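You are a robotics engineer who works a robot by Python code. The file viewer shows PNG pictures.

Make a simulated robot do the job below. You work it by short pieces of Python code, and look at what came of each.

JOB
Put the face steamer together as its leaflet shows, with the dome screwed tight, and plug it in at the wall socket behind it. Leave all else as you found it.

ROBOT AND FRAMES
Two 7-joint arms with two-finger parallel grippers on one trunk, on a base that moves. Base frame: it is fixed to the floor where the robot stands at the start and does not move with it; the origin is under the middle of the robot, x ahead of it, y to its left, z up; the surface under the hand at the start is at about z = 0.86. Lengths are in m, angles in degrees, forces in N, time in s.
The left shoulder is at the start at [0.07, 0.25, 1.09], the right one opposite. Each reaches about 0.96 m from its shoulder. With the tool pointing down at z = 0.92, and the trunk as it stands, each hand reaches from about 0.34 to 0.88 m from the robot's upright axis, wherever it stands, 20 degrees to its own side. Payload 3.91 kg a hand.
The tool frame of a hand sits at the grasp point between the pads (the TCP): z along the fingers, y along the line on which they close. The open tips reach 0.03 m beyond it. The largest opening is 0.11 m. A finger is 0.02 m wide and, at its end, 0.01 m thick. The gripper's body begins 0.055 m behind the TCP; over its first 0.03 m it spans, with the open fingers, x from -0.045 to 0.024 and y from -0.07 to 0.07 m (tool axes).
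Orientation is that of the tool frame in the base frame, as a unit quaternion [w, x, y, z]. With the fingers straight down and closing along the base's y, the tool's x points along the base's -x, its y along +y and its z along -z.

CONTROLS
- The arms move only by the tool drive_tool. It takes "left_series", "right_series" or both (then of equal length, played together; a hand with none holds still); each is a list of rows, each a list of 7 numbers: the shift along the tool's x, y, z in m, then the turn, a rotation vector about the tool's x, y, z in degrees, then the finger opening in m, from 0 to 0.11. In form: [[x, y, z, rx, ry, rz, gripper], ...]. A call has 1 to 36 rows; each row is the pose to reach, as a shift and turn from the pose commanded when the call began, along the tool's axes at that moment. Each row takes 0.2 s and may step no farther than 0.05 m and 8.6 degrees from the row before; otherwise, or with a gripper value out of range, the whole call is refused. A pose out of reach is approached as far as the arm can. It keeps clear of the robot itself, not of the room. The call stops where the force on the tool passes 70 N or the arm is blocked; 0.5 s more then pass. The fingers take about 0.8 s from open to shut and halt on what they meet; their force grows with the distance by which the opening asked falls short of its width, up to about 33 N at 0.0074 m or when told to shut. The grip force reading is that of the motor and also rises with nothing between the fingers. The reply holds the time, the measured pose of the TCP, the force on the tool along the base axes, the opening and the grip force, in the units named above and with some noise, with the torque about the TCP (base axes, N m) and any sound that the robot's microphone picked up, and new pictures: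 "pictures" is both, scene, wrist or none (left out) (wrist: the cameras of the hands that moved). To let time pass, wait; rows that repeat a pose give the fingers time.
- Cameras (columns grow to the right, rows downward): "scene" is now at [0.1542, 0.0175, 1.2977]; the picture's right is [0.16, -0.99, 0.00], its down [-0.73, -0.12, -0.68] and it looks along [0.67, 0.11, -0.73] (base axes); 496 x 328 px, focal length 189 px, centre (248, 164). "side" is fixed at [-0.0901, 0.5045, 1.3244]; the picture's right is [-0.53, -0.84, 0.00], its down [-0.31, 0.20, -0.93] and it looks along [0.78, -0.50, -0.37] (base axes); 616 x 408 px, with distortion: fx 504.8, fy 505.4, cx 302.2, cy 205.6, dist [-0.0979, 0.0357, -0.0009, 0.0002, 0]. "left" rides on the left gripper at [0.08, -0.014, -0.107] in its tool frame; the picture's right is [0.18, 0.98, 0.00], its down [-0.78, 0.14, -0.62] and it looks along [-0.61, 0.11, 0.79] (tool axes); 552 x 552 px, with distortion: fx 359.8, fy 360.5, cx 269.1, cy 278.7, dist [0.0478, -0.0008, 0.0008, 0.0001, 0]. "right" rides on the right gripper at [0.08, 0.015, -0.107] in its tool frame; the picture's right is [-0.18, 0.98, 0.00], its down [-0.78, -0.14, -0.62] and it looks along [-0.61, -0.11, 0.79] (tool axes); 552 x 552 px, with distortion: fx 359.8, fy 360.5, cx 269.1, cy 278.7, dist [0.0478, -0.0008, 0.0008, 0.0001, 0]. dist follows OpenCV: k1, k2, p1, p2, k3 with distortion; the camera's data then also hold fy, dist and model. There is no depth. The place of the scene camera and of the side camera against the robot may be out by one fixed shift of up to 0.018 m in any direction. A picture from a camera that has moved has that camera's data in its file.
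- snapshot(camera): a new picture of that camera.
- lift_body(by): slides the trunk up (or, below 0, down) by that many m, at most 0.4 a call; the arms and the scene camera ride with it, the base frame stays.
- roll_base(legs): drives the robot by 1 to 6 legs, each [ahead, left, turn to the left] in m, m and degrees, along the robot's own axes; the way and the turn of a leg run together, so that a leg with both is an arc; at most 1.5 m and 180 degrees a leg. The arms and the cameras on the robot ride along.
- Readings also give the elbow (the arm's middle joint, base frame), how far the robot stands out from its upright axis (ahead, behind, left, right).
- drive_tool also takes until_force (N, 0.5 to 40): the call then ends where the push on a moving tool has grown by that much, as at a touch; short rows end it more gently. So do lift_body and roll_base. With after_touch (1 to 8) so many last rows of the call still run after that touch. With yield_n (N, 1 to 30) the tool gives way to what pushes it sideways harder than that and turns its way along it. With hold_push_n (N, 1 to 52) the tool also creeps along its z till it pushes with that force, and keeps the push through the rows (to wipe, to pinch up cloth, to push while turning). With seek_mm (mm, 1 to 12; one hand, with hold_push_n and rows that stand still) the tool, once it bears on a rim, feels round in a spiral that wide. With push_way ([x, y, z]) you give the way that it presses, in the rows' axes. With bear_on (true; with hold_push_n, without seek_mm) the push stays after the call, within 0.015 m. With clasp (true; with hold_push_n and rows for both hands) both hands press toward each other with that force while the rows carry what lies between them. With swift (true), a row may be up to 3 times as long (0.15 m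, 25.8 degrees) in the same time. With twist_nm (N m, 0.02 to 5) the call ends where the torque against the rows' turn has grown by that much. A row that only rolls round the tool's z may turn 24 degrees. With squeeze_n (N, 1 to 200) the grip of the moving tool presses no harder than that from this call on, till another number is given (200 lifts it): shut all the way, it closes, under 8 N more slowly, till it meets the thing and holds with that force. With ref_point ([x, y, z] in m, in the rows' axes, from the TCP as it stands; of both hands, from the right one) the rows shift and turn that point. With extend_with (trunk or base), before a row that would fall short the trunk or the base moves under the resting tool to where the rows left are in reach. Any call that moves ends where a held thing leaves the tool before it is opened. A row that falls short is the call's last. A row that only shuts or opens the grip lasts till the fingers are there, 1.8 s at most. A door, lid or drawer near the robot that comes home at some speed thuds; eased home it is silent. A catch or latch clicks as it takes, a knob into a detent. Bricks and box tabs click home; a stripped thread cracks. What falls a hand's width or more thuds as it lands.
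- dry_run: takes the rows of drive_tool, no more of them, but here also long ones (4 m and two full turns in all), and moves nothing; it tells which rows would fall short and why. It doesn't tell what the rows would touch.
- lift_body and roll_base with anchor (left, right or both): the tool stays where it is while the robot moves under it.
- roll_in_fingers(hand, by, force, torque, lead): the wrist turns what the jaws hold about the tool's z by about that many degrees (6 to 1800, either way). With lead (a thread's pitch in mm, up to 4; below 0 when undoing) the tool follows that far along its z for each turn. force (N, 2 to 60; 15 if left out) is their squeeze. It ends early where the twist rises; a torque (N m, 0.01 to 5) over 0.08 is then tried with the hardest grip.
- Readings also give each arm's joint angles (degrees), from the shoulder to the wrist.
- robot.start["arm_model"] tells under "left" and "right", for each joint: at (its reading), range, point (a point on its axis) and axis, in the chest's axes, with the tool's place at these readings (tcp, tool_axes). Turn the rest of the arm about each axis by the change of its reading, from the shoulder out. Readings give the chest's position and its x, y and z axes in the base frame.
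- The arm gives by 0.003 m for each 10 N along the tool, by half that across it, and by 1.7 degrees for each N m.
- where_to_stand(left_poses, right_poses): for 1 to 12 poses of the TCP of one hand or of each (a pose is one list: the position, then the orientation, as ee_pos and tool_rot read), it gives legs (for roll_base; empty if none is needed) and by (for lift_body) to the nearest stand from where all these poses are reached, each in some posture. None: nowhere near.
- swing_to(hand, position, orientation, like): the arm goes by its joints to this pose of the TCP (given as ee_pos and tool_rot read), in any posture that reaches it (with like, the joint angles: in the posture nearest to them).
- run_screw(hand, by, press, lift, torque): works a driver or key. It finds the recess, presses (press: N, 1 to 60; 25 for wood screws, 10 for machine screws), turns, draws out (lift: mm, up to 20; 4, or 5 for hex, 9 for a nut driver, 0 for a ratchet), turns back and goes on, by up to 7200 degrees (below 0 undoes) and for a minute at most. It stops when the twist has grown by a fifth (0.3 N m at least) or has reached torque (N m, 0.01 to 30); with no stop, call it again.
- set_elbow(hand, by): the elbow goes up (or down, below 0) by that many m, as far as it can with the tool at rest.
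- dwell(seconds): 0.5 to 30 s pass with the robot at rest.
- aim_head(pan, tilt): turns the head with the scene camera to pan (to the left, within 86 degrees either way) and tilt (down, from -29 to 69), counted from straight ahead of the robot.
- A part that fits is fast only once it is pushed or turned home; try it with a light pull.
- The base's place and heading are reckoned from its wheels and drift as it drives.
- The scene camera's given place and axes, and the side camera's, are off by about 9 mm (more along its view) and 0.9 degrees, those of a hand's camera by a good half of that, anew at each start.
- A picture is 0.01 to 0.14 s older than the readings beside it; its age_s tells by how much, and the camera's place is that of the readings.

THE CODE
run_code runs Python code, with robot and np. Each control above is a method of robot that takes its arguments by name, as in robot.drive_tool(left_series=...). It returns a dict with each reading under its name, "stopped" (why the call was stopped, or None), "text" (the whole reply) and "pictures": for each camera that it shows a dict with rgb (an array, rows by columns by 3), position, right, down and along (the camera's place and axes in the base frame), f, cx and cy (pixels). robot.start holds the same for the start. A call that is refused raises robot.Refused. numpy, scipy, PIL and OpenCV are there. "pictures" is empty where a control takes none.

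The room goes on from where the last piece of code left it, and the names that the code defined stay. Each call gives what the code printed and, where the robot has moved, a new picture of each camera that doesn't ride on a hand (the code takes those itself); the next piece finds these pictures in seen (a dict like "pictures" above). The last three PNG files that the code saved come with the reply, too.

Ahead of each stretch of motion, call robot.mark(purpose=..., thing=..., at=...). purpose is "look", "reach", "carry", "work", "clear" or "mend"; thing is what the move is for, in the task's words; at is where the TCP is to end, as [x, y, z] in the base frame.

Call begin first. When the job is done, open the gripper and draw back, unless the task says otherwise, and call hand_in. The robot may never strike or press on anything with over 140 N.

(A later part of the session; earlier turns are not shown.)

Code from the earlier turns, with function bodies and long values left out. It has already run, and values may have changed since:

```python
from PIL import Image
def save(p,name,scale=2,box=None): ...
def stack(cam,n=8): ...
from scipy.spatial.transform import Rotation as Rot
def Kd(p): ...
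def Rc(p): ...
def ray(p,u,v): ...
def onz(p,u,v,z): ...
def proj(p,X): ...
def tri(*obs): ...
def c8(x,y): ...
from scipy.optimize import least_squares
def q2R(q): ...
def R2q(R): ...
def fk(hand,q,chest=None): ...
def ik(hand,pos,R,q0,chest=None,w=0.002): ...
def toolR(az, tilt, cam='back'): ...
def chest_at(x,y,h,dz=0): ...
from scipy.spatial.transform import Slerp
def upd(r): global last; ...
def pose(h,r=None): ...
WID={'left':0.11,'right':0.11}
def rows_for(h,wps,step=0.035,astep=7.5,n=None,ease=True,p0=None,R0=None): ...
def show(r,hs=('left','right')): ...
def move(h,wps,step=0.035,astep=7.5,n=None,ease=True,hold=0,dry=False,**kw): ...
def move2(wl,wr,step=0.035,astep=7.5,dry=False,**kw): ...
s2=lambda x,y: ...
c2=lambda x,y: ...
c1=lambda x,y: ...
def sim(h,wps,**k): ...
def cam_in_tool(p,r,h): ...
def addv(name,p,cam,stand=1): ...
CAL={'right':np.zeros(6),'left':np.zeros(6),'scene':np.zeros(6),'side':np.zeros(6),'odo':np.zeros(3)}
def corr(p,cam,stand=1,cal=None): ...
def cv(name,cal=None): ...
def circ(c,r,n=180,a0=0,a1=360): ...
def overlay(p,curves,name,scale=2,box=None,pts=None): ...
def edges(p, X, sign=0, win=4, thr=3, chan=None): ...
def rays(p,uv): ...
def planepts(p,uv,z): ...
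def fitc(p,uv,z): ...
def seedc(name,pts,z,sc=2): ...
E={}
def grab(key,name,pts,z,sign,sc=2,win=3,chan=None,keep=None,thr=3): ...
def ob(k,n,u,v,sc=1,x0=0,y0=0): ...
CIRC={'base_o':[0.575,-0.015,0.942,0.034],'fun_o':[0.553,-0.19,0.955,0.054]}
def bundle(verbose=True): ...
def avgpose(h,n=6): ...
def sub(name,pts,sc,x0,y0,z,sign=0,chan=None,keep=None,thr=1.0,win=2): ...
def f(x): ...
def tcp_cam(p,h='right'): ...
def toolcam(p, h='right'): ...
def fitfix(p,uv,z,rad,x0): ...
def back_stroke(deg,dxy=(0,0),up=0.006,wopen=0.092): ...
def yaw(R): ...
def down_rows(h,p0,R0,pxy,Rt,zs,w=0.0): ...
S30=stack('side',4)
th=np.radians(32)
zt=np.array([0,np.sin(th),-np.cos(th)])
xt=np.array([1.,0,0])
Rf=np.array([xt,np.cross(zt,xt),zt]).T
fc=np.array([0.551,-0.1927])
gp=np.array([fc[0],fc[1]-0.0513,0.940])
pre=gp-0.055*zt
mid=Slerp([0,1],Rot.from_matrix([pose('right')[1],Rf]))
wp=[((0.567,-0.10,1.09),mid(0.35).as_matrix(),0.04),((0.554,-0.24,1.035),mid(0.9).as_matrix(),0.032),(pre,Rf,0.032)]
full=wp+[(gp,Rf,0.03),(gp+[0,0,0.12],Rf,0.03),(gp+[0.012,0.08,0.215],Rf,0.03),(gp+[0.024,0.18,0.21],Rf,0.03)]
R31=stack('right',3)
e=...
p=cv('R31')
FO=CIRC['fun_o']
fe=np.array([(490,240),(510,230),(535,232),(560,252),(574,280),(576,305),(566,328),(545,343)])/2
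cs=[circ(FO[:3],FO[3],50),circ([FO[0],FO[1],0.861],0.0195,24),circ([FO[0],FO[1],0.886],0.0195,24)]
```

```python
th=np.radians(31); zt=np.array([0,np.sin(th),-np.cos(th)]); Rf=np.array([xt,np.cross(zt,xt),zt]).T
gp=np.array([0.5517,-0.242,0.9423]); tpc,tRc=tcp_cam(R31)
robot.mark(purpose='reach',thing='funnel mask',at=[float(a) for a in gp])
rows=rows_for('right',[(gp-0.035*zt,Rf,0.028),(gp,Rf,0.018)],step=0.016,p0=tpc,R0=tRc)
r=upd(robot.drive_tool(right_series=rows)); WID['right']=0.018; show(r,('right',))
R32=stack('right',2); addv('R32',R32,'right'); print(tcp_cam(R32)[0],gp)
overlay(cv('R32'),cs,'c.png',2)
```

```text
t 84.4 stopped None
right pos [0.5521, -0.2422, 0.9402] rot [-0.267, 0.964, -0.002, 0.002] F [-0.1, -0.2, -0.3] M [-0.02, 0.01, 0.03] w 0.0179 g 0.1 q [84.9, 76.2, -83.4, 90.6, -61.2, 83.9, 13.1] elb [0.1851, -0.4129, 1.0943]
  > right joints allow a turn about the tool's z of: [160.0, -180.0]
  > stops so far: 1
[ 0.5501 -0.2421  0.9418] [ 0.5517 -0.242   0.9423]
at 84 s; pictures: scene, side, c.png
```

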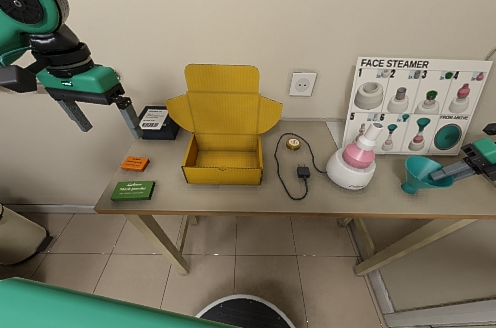

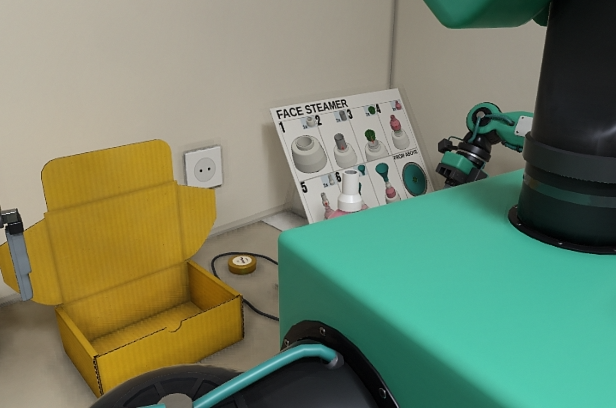

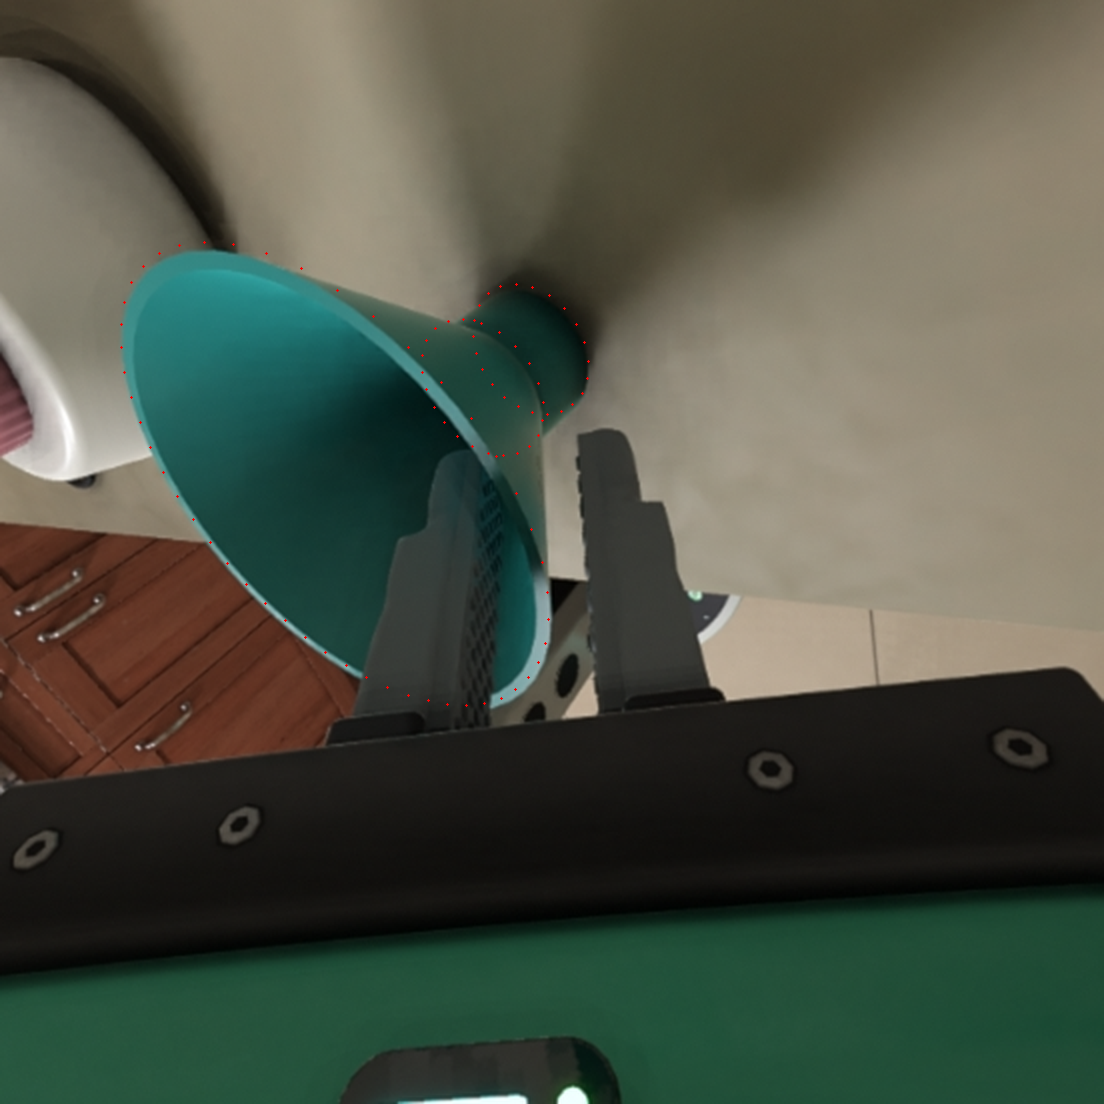

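```python
r=upd(robot.drive_tool(right_series=[[0,0,0,0,0,0,0.0]])); WID['right']=0.0; show(r,('right',))
R33=stack('right',3); addv('R33',R33,'right'); print(tcp_cam(R33)[0])
W=Image.new('RGB',(1620,810)); W.paste(overlay(R32,[],None,3,(50,110,320,380)),(0,0)); W.paste(overlay(R33,[],None,3,(50,110,320,380)),(810,0)); W.save('c.png')
```

```text
t 84.9 stopped None
right pos [0.5514, -0.2427, 0.9415] rot [-0.27, 0.963, 0.001, 0.005] F [-0.4, 0.8, 2.2] M [0.25, 0.01, -0.01] w 0.0025 g 33.3 q [84.8, 76.4, -83.3, 90.6, -60.9, 83.6, 12.7] elb [0.1831, -0.4123, 1.0969]
  > right joints allow a turn about the tool's z of: [160.0, -180.0]
  > stops so far: 1
[ 0.5505 -0.2418  0.9411]
at 85 s; pictures: scene, side, c.png
```

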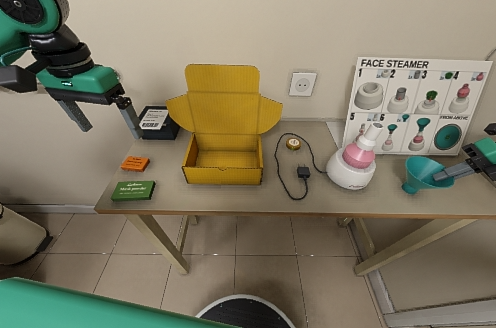

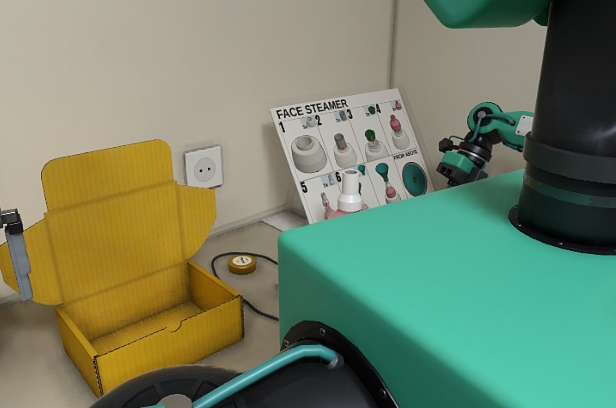

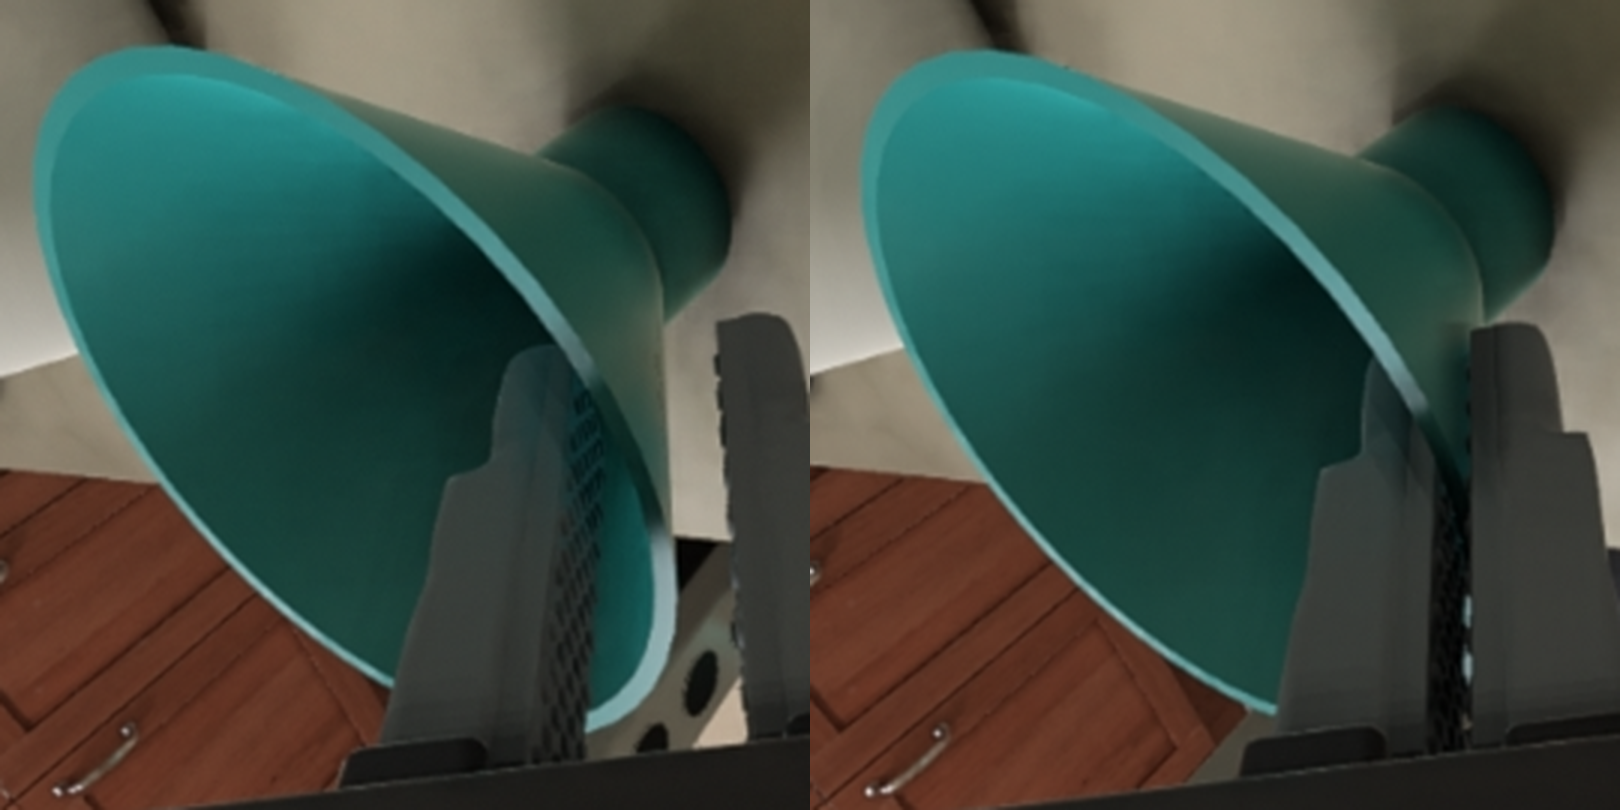

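```python
wp=[(gp+[0,0,0.06],Rf,0),(gp+[0.006,0.04,0.17],Rf,0),(gp+[0.017,0.125,0.215],Rf,0),((0.5752,-0.063,1.153),Rf,0)]
robot.mark(purpose='carry',thing='funnel mask',at=[0.5752,-0.063,1.153])
r=move('right',wp,step=0.03)
R34=stack('right',3); addv('R34',R34,'right'); tpc,tRc=tcp_cam(R34); print(tpc); S34=stack('side',6); addv('S34',S34,'side',2)
ft=tpc+[0,0.0505,-0.0805]
overlay(cv('R34'),[circ([0.5752,-0.0124,1.05],0.0151,30),circ([0.5757,-0.0124,1.0],0.0226,30),circ(ft,0.0195,30),circ(ft+[0,0,0.0856],0.0559,60)],'c.png',3,(40,80,400,380))
save(S34,'a.png',8,(290,90,420,230))
```

```text
t 88.1 stopped None
right pos [0.5763, -0.0616, 1.1524] rot [-0.264, 0.965, -0.002, -0.003] F [-0.5, 0.3, 0.4] M [-0.01, -0.02, 0.0] w 0.0025 g 32.9 q [102.9, 57.0, -76.1, 92.8, -57.4, 93.6, 44.6] elb [0.2948, -0.3529, 1.1642]
  > right joints allow a turn about the tool's z of: [130.0, -220.0]
  > stops so far: 1
[ 0.575  -0.0603  1.1513]
at 88 s; pictures: scene, side, c.png, a.png
```

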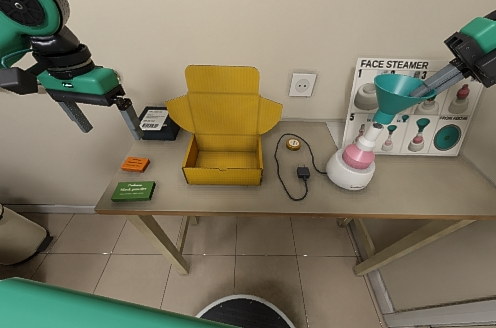

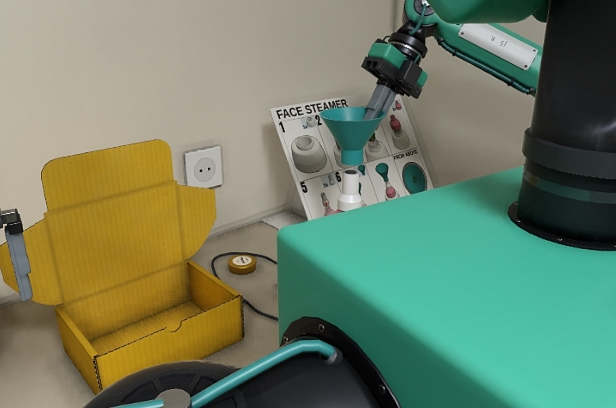

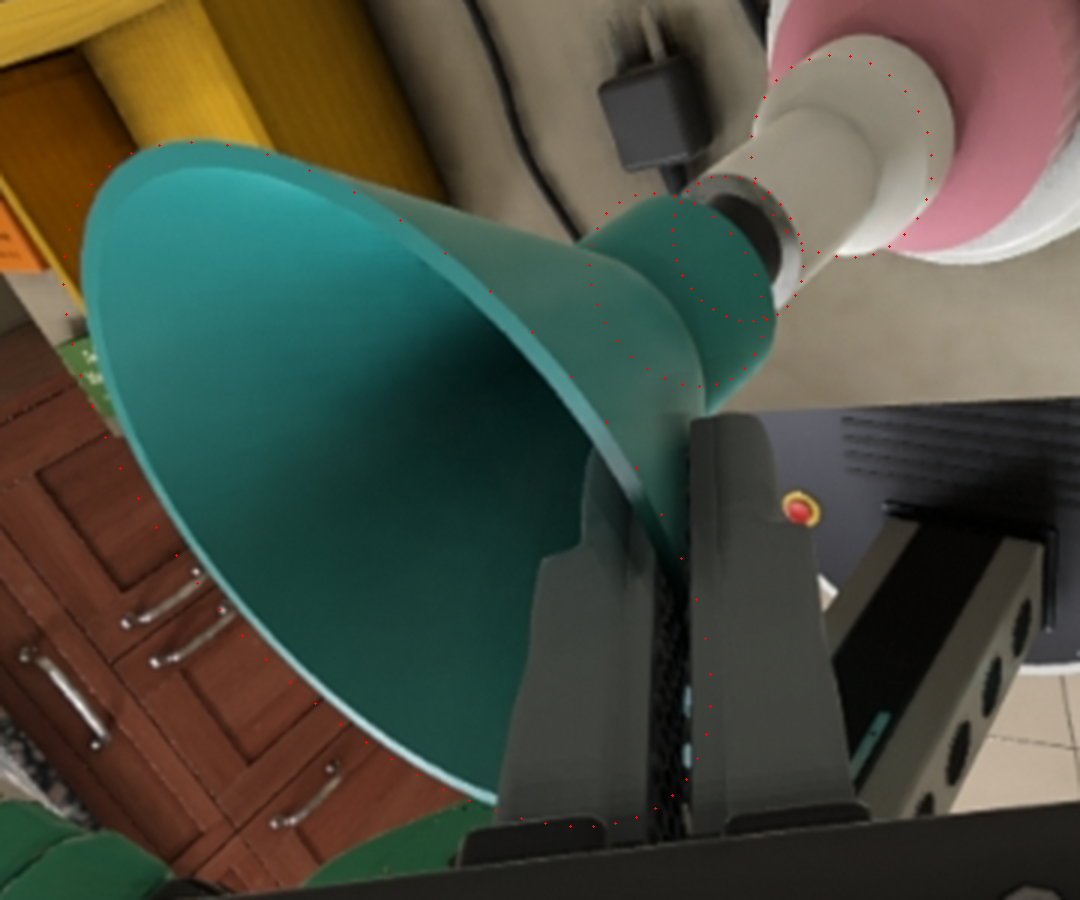

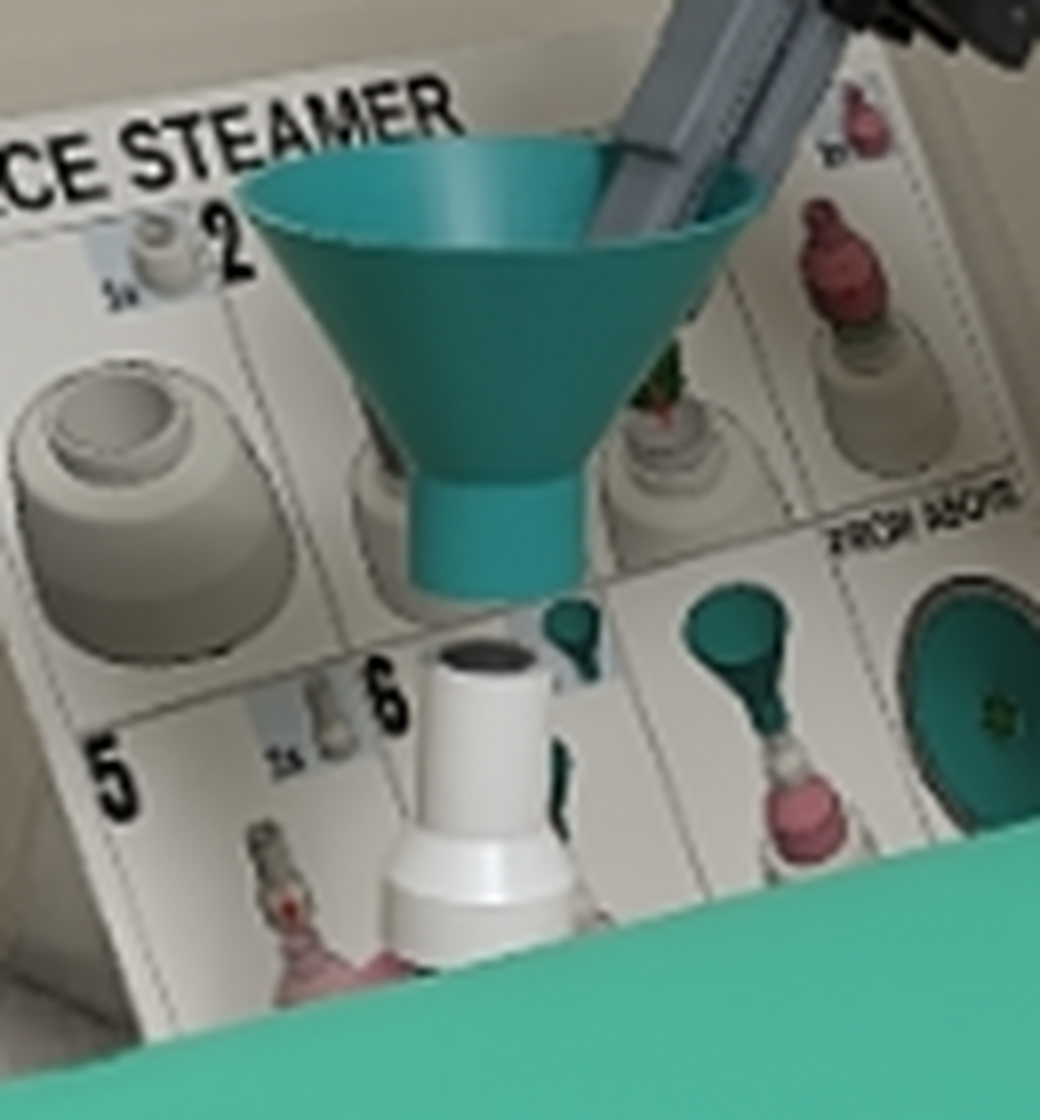

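```python
def circ3(c,ax,r,n=120):
    ax=ax/np.linalg.norm(ax); a=np.cross(ax,[0,1,0.]); a/=np.linalg.norm(a); b=np.cross(ax,a); t=np.linspace(0,2*np.pi,n); return c+r*(np.outer(np.cos(t),a)+np.outer(np.sin(t),b))
def cres(p,uv,c,ax,r):
    ax=ax/np.linalg.norm(ax); R_=rays(p,uv); o=p['position']; Y=o+R_*(((c-o)@ax)/(R_@ax))[:,None]; 
    Z=c+(Y-c)*(r/np.linalg.norm(Y-c,axis=1))[:,None]; t=np.cross(ax,Z-c); t/=np.linalg.norm(t,axis=1)[:,None]
    u=proj(p,Z); tu=proj(p,Z+1e-4*t)-u; tu/=np.linalg.norm(tu,axis=1)[:,None]; d=uv-u; return d[:,0]*tu[:,1]-d[:,1]*tu[:,0]
def fit_funnel(p,x0,H=0.0856,verbose=True):
    x=np.array(x0,float)
    for win in (7,3,2):
        ax=np.array([x[3],x[4],1]); ax/=np.linalg.norm(ax)
        e1=edges(p,circ3(x[:3]+H*ax,ax,0.0559,200),0,win,3,[1,-0.5,-0.5]); e1=e1[(e1[:,0]<125)|((e1[:,1]>260)&(e1[:,0]<200))]
        e1b=edges(p,circ3(x[:3]+H*ax,ax,0.0559,200),-1,min(win,3),2); e1b=e1b[(e1b[:,0]>195)&(e1b[:,0]<245)&(e1b[:,1]<240)]
        e2=edges(p,circ3(x[:3],ax,0.0195,100),0,win,2,[1,-0.5,-0.5]); e2=e2[((e2[:,0]>262)&(e2[:,1]<175))|((e2[:,0]>290)&(e2[:,1]<198))]
        def f(x):
            ax=np.array([x[3],x[4],1]); ax/=np.linalg.norm(ax)
            return np.r_[cres(p,np.vstack([e1,e1b]) if win<4 else e1,x[:3]+H*ax,ax,0.0559),cres(p,e2,x[:3],ax,0.0195)]
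        s=least_squares(f,x,loss='soft_l1',f_scale=0.3,x_scale=[1e-3]*3+[1e-2]*2); x=s.x
    if verbose: print('foot',x[:3],'tilt deg',np.degrees(x[3:]),'rms',np.std(s.fun),len(e1),len(e1b),len(e2))
    return x,np.vstack([e1,e1b,e2])
print('check on table:'); x,_=fit_funnel(cv('R32'),[0.5505,-0.1907,0.861,0,0])
p=cv('R34'); xf,ee=fit_funnel(p,[*(ft+[0,-0.002,0]),0,0])
nt=np.array([(690,186),(712,176),(740,177),(770,196),(795,230),(803,265),(797,292),(785,305)])/3+[40,80]
nti=np.array([(710,197),(735,195),(762,212),(778,240),(781,265),(775,283)])/3+[40,80]
nb=np.array([(800,55),(840,37),(880,37),(920,62),(948,105),(955,150),(940,195)])/3+[40,80]
for z in (1.048,1.05,1.052): print(z,fitfix(p,nt,z,0.0151,[0.575,-0.012]),fitfix(p,nti,z,0.0111,[0.575,-0.012]), fitfix(p,nb,z-0.0665,0.0226,[0.575,-0.012]))
ax=np.array([xf[3],xf[4],1])
overlay(p,[circ3(xf[:3],ax,0.0195,30),circ3(xf[:3]+0.0856*ax,ax,0.0559,60)],'c.png',4,(50,80,370,360),np.vstack([ee,nt,nti,nb]))
overlay(cv('S34'),[circ3(xf[:3],ax,0.0195,30),circ3(xf[:3]+0.0856*ax,ax,0.0559,60),circ([0.5752,-0.0124,1.05],0.0151,24)],'a.png',10,(310,100,395,200))
```

```text
check on table:
foot [ 0.5501 -0.1904  0.8614] tilt deg [ 0.2078 -0.1128] rms 0.21341020354122772 99 13 31
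foot [ 0.574  -0.0117  1.0692] tilt deg [0.4247 1.7779] rms 0.20688026988921993 104 13 34
1.048 [ 0.5747 -0.011 ] [ 0.5749 -0.0105] [ 0.575  -0.0106]
1.05 [ 0.5754 -0.012 ] [ 0.5757 -0.0116] [ 0.5755 -0.0114]
1.052 [ 0.5761 -0.0131] [ 0.5765 -0.0127] [ 0.576  -0.0121]
at 88 s; pictures: c.png, a.png
```

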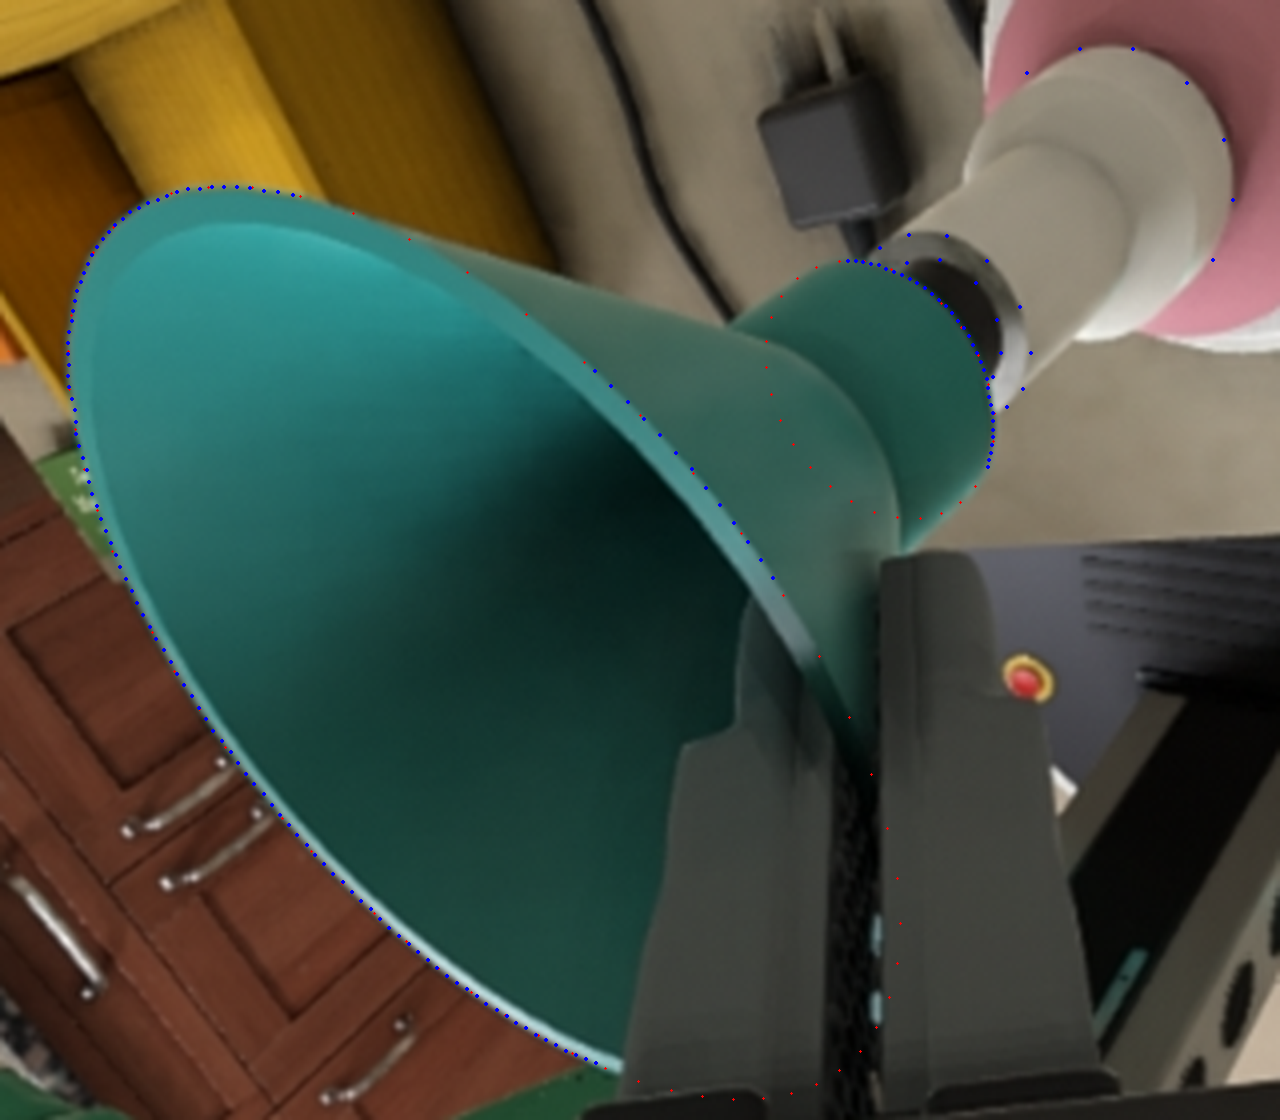

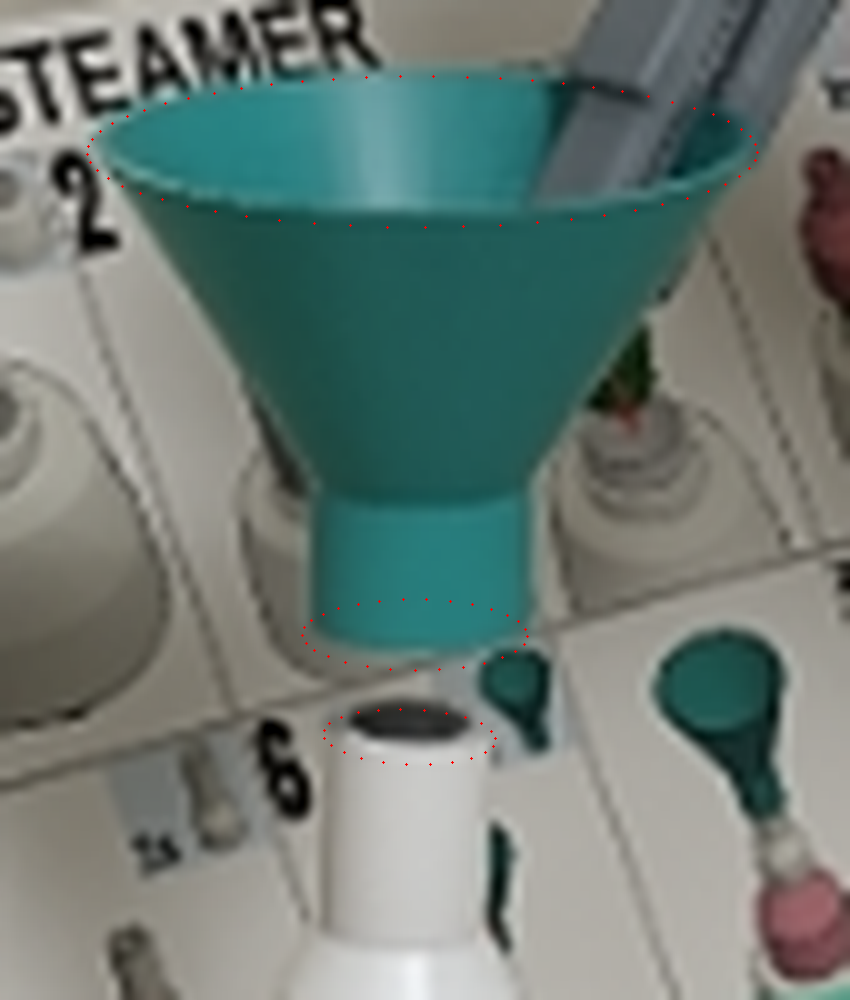

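```python
foot=np.array([0.5738,-0.0121,1.0695]); ax=np.array([np.radians(0.35),np.radians(2.0),1]); ax/=np.linalg.norm(ax)
Rfix=Rot.from_rotvec(np.cross(ax,[0,0,1.])).as_matrix(); Rt=Rfix@tRc; off=Rfix@(tpc-foot); print(off)
tgt=np.array([0.5755,-0.0118])+off[:2]
robot.mark(purpose='carry',thing='funnel mask',at=[float(tgt[0]),float(tgt[1]),float(1.032+off[2])])
rows=down_rows('right',tpc,tRc,tgt,Rt,np.r_[1.066,1.062,np.arange(1.058,1.018,-0.004)]+off[2])
r=upd(robot.drive_tool(right_series=rows,until_force=7)); show(r,('right',))
R35=stack('right',2); addv('R35',R35,'right'); S35=stack('side',4); print(tcp_cam(R35)[0]-off)
x,ee=fit_funnel(cv('R35'),[*(tcp_cam(R35)[0]-off),0,0])
save(R35,'c.png',3,(40,60,420,380)); save(S35,'a.png',10,(310,110,395,215))
```

```text
[ 0.0007 -0.051   0.0801]
t 90.9 stopped stopped in row 11 (right hand): the force on the tool changed by as much as was asked; the commanded pose now lies on the row's line, as far along as the tool got
right pos [0.5789, -0.0629, 1.1137] rot [-0.281, 0.96, -0.001, 0.001] F [-0.6, -1.1, -0.5] M [-0.14, 0.06, -0.03] w 0.0025 g 33.1 q [98.6, 59.2, -76.1, 95.1, -58.1, 89.3, 42.2] elb [0.2905, -0.3611, 1.1419]
  > right joints allow a turn about the tool's z of: [140.0, -220.0]
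  > heard: snap, pop
  > stops so far: 1
  > stopped in row 11 (right hand): the force on the tool changed by as much as was asked; the commanded pose now lies on the row's line, as far along as the tool got
[ 0.5768 -0.0121  1.0355]
foot [ 0.5769 -0.0116  1.0351] tilt deg [ 0.1894 -0.2244] rms 0.1921458426615061 104 13 34
at 91 s; pictures: scene, side, c.png, a.png
```

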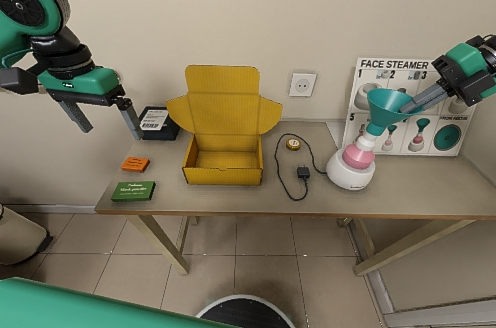

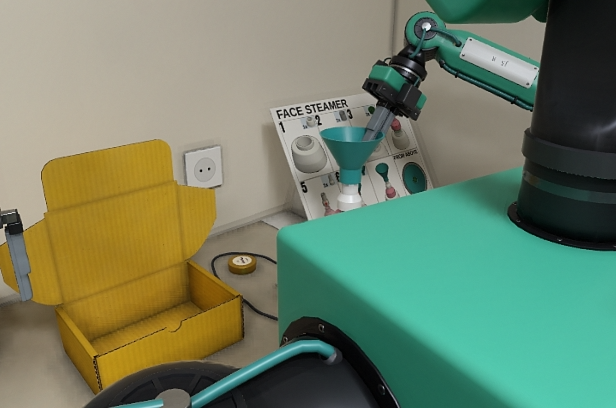

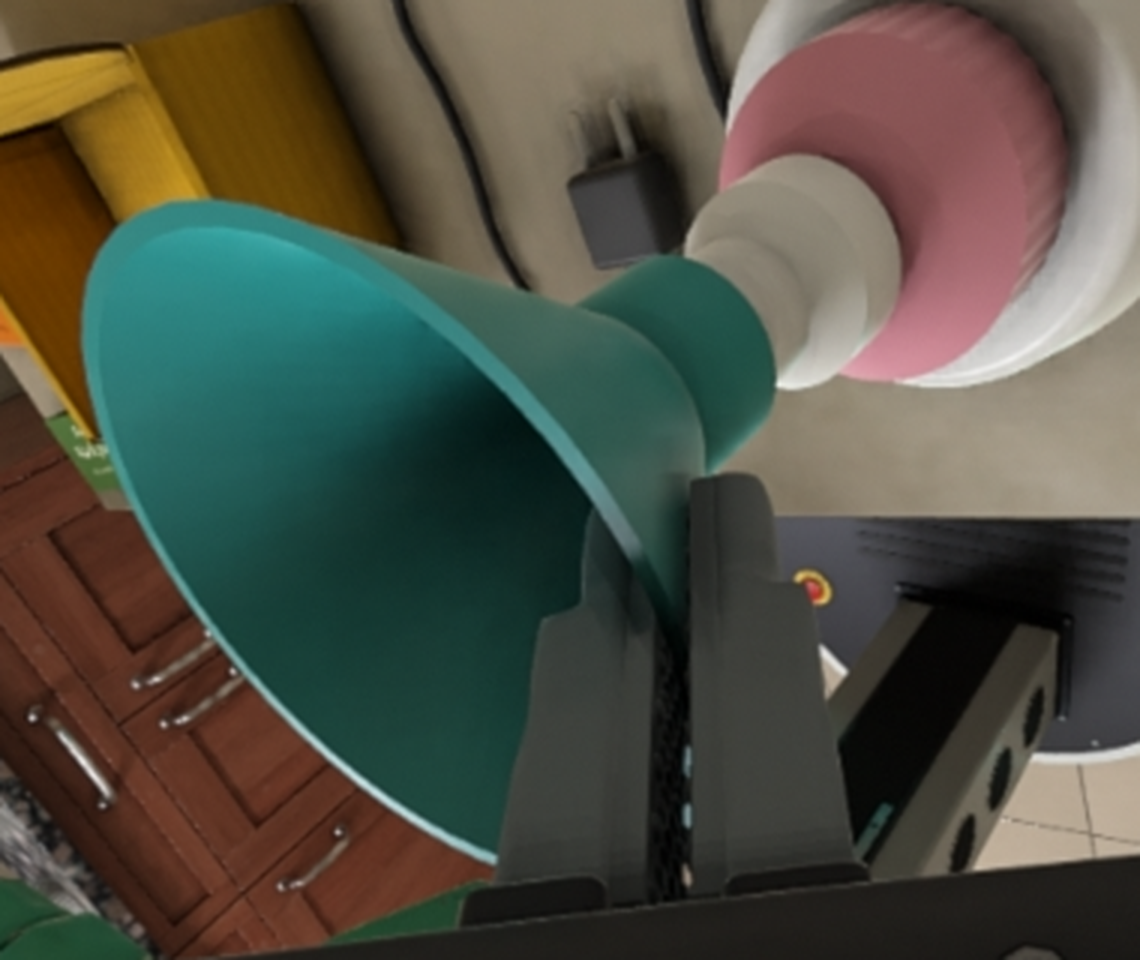

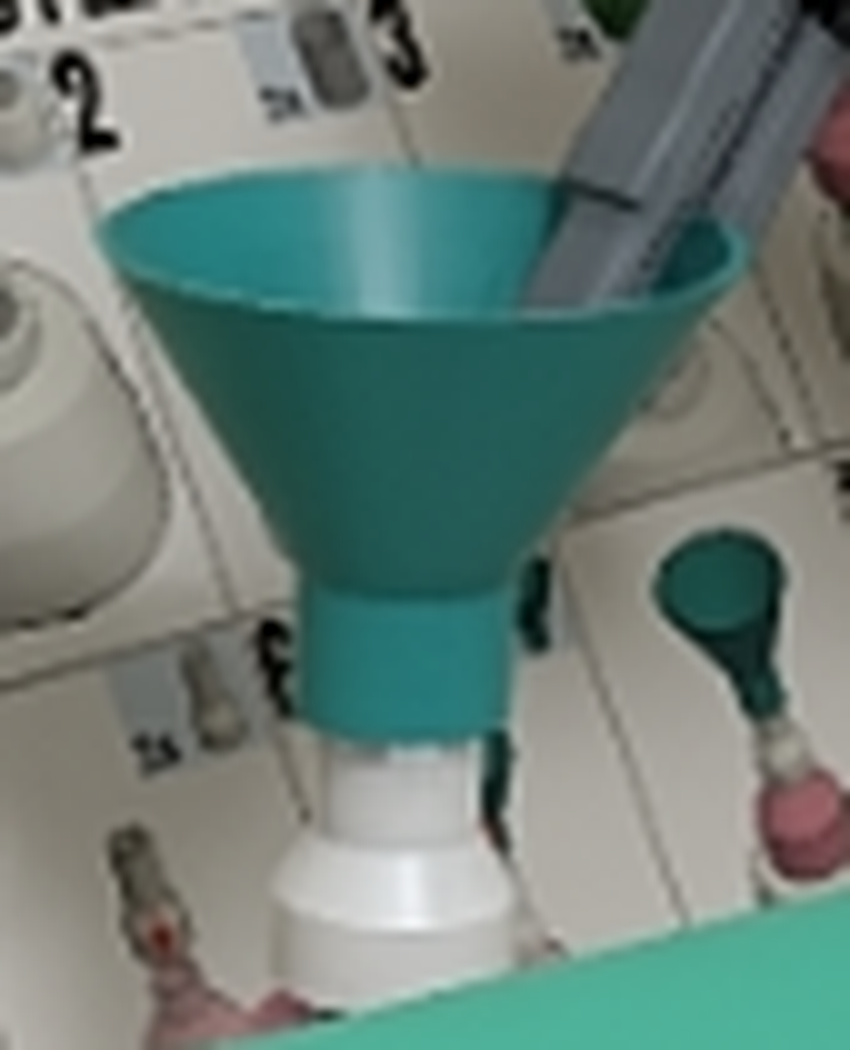

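```python
W=Image.new('RGB',(1500,700)); [W.paste(overlay(c,[],None,12,(330,165,371,222)),(500*i,0)) for i,c in enumerate([S30,S34,S35])]; W.save('b.png')
p0,R0=pose('right'); dn=[float(a) for a in R0.T@np.array([0,0,-1.])]
robot.mark(purpose='mend',thing='funnel mask',at=[0.577,-0.063,1.112])
r=upd(robot.drive_tool(right_series=[[0,0,0,0,0,0,0.0]]*5,hold_push_n=12,push_way=dn)); show(r,('right',))
R36=stack('right',2); addv('R36',R36,'right'); S36=stack('side',4); print(tcp_cam(R36)[0]-off)
x,ee=fit_funnel(cv('R36'),[*(tcp_cam(R36)[0]-off),0,0])
W=Image.new('RGB',(2000,700)); [W.paste(overlay(c,[],None,12,(330,165,371,222)),(500*i,0)) for i,c in enumerate([S30,S34,S35,S36])]; W.save('b.png')
```

```text
t 92.3 stopped None
right pos [0.5767, -0.0642, 1.1142] rot [-0.283, 0.959, 0.0, 0.001] F [-1.1, -3.4, 11.1] M [-0.01, 0.07, 0.05] w 0.0025 g 32.8 q [98.3, 59.4, -75.9, 95.3, -58.1, 88.9, 42.0] elb [0.2862, -0.3629, 1.1411]
  > right joints allow a turn about the tool's z of: [140.0, -220.0]
  > stops so far: 1
[ 0.5764 -0.0134  1.0345]
foot [ 0.577  -0.0122  1.0345] tilt deg [-0.1695 -0.6467] rms 0.19918072108860094 104 13 34
at 92 s; pictures: scene, side, b.png
```

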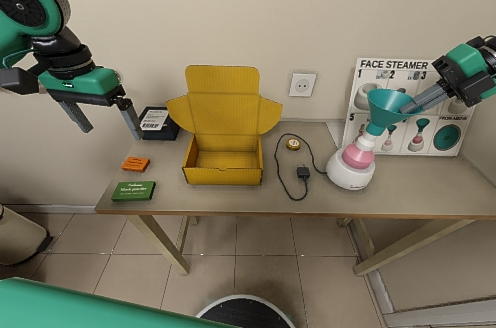

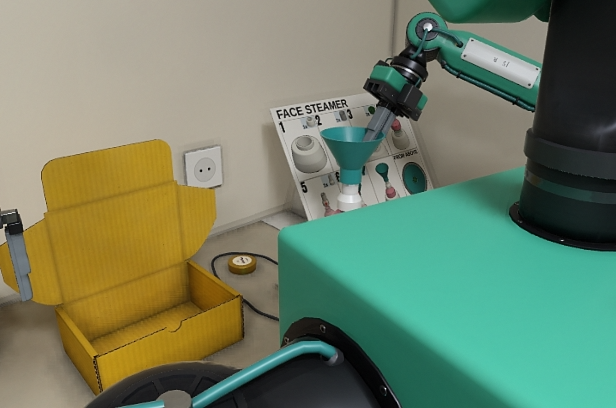

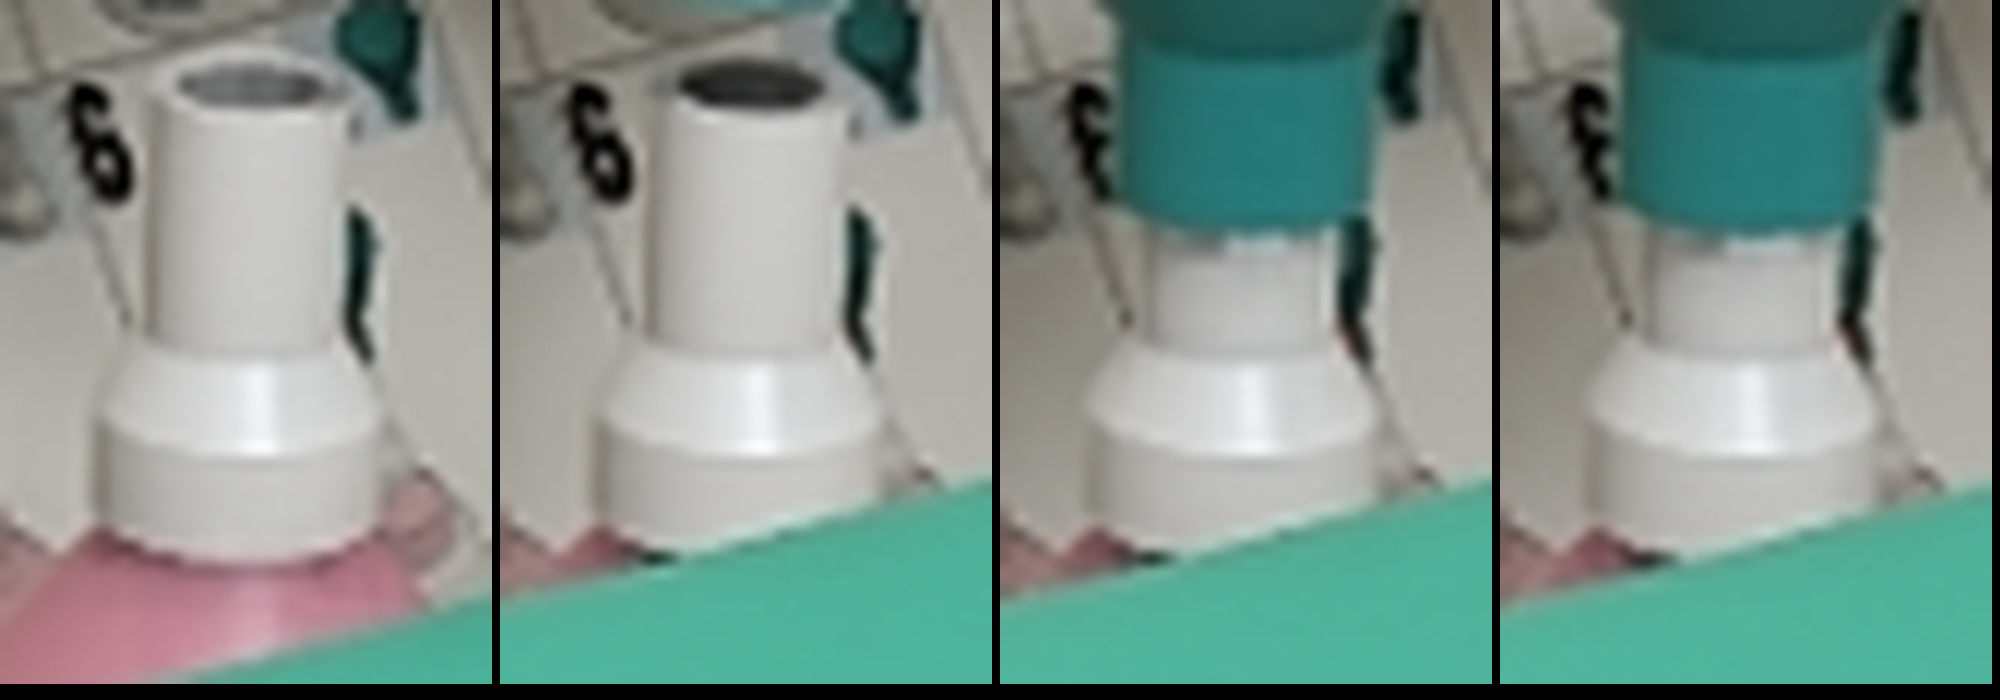

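```python
p0,R0=pose('right')
def wrow(d,R0,w=0.0,rv=(0,0,0)): return [*map(float,R0.T@np.array(d,float)),*map(float,R0.T@np.array(rv,float)),w]
rows=[wrow((0,0,z),R0) for z in (0.0015,0.003,0.0042,0.0042,0.0042)]
r=upd(robot.drive_tool(right_series=rows)); show(r,('right',))
R37=stack('right',2); addv('R37',R37,'right'); S37=stack('side',4); print(tcp_cam(R37)[0]-off)
W=Image.new('RGB',(2000,700)); [W.paste(overlay(c,[],None,12,(330,165,371,222)),(500*i,0)) for i,c in enumerate([S34,S35,S36,S37])]; W.save('b.png')
W=Image.new('RGB',(1800,700)); [W.paste(overlay(c,[],None,4,(240,60,390,230)),(600*i,0)) for i,c in enumerate([R35,R36,R37])]; W.save('a.png')
```

```text
t 93.3 stopped None
right pos [0.5765, -0.064, 1.1161] rot [-0.281, 0.96, -0.001, 0.001] F [-1.5, -1.9, 2.1] M [-0.13, 0.06, 0.05] w 0.0025 g 32.6 q [98.4, 59.2, -75.9, 95.2, -58.2, 89.3, 42.2] elb [0.2882, -0.3637, 1.1454]
  > right joints allow a turn about the tool's z of: [140.0, -220.0]
  > stops so far: 1
[ 0.576  -0.0127  1.035 ]
at 93 s; pictures: scene, side, b.png, a.png
```

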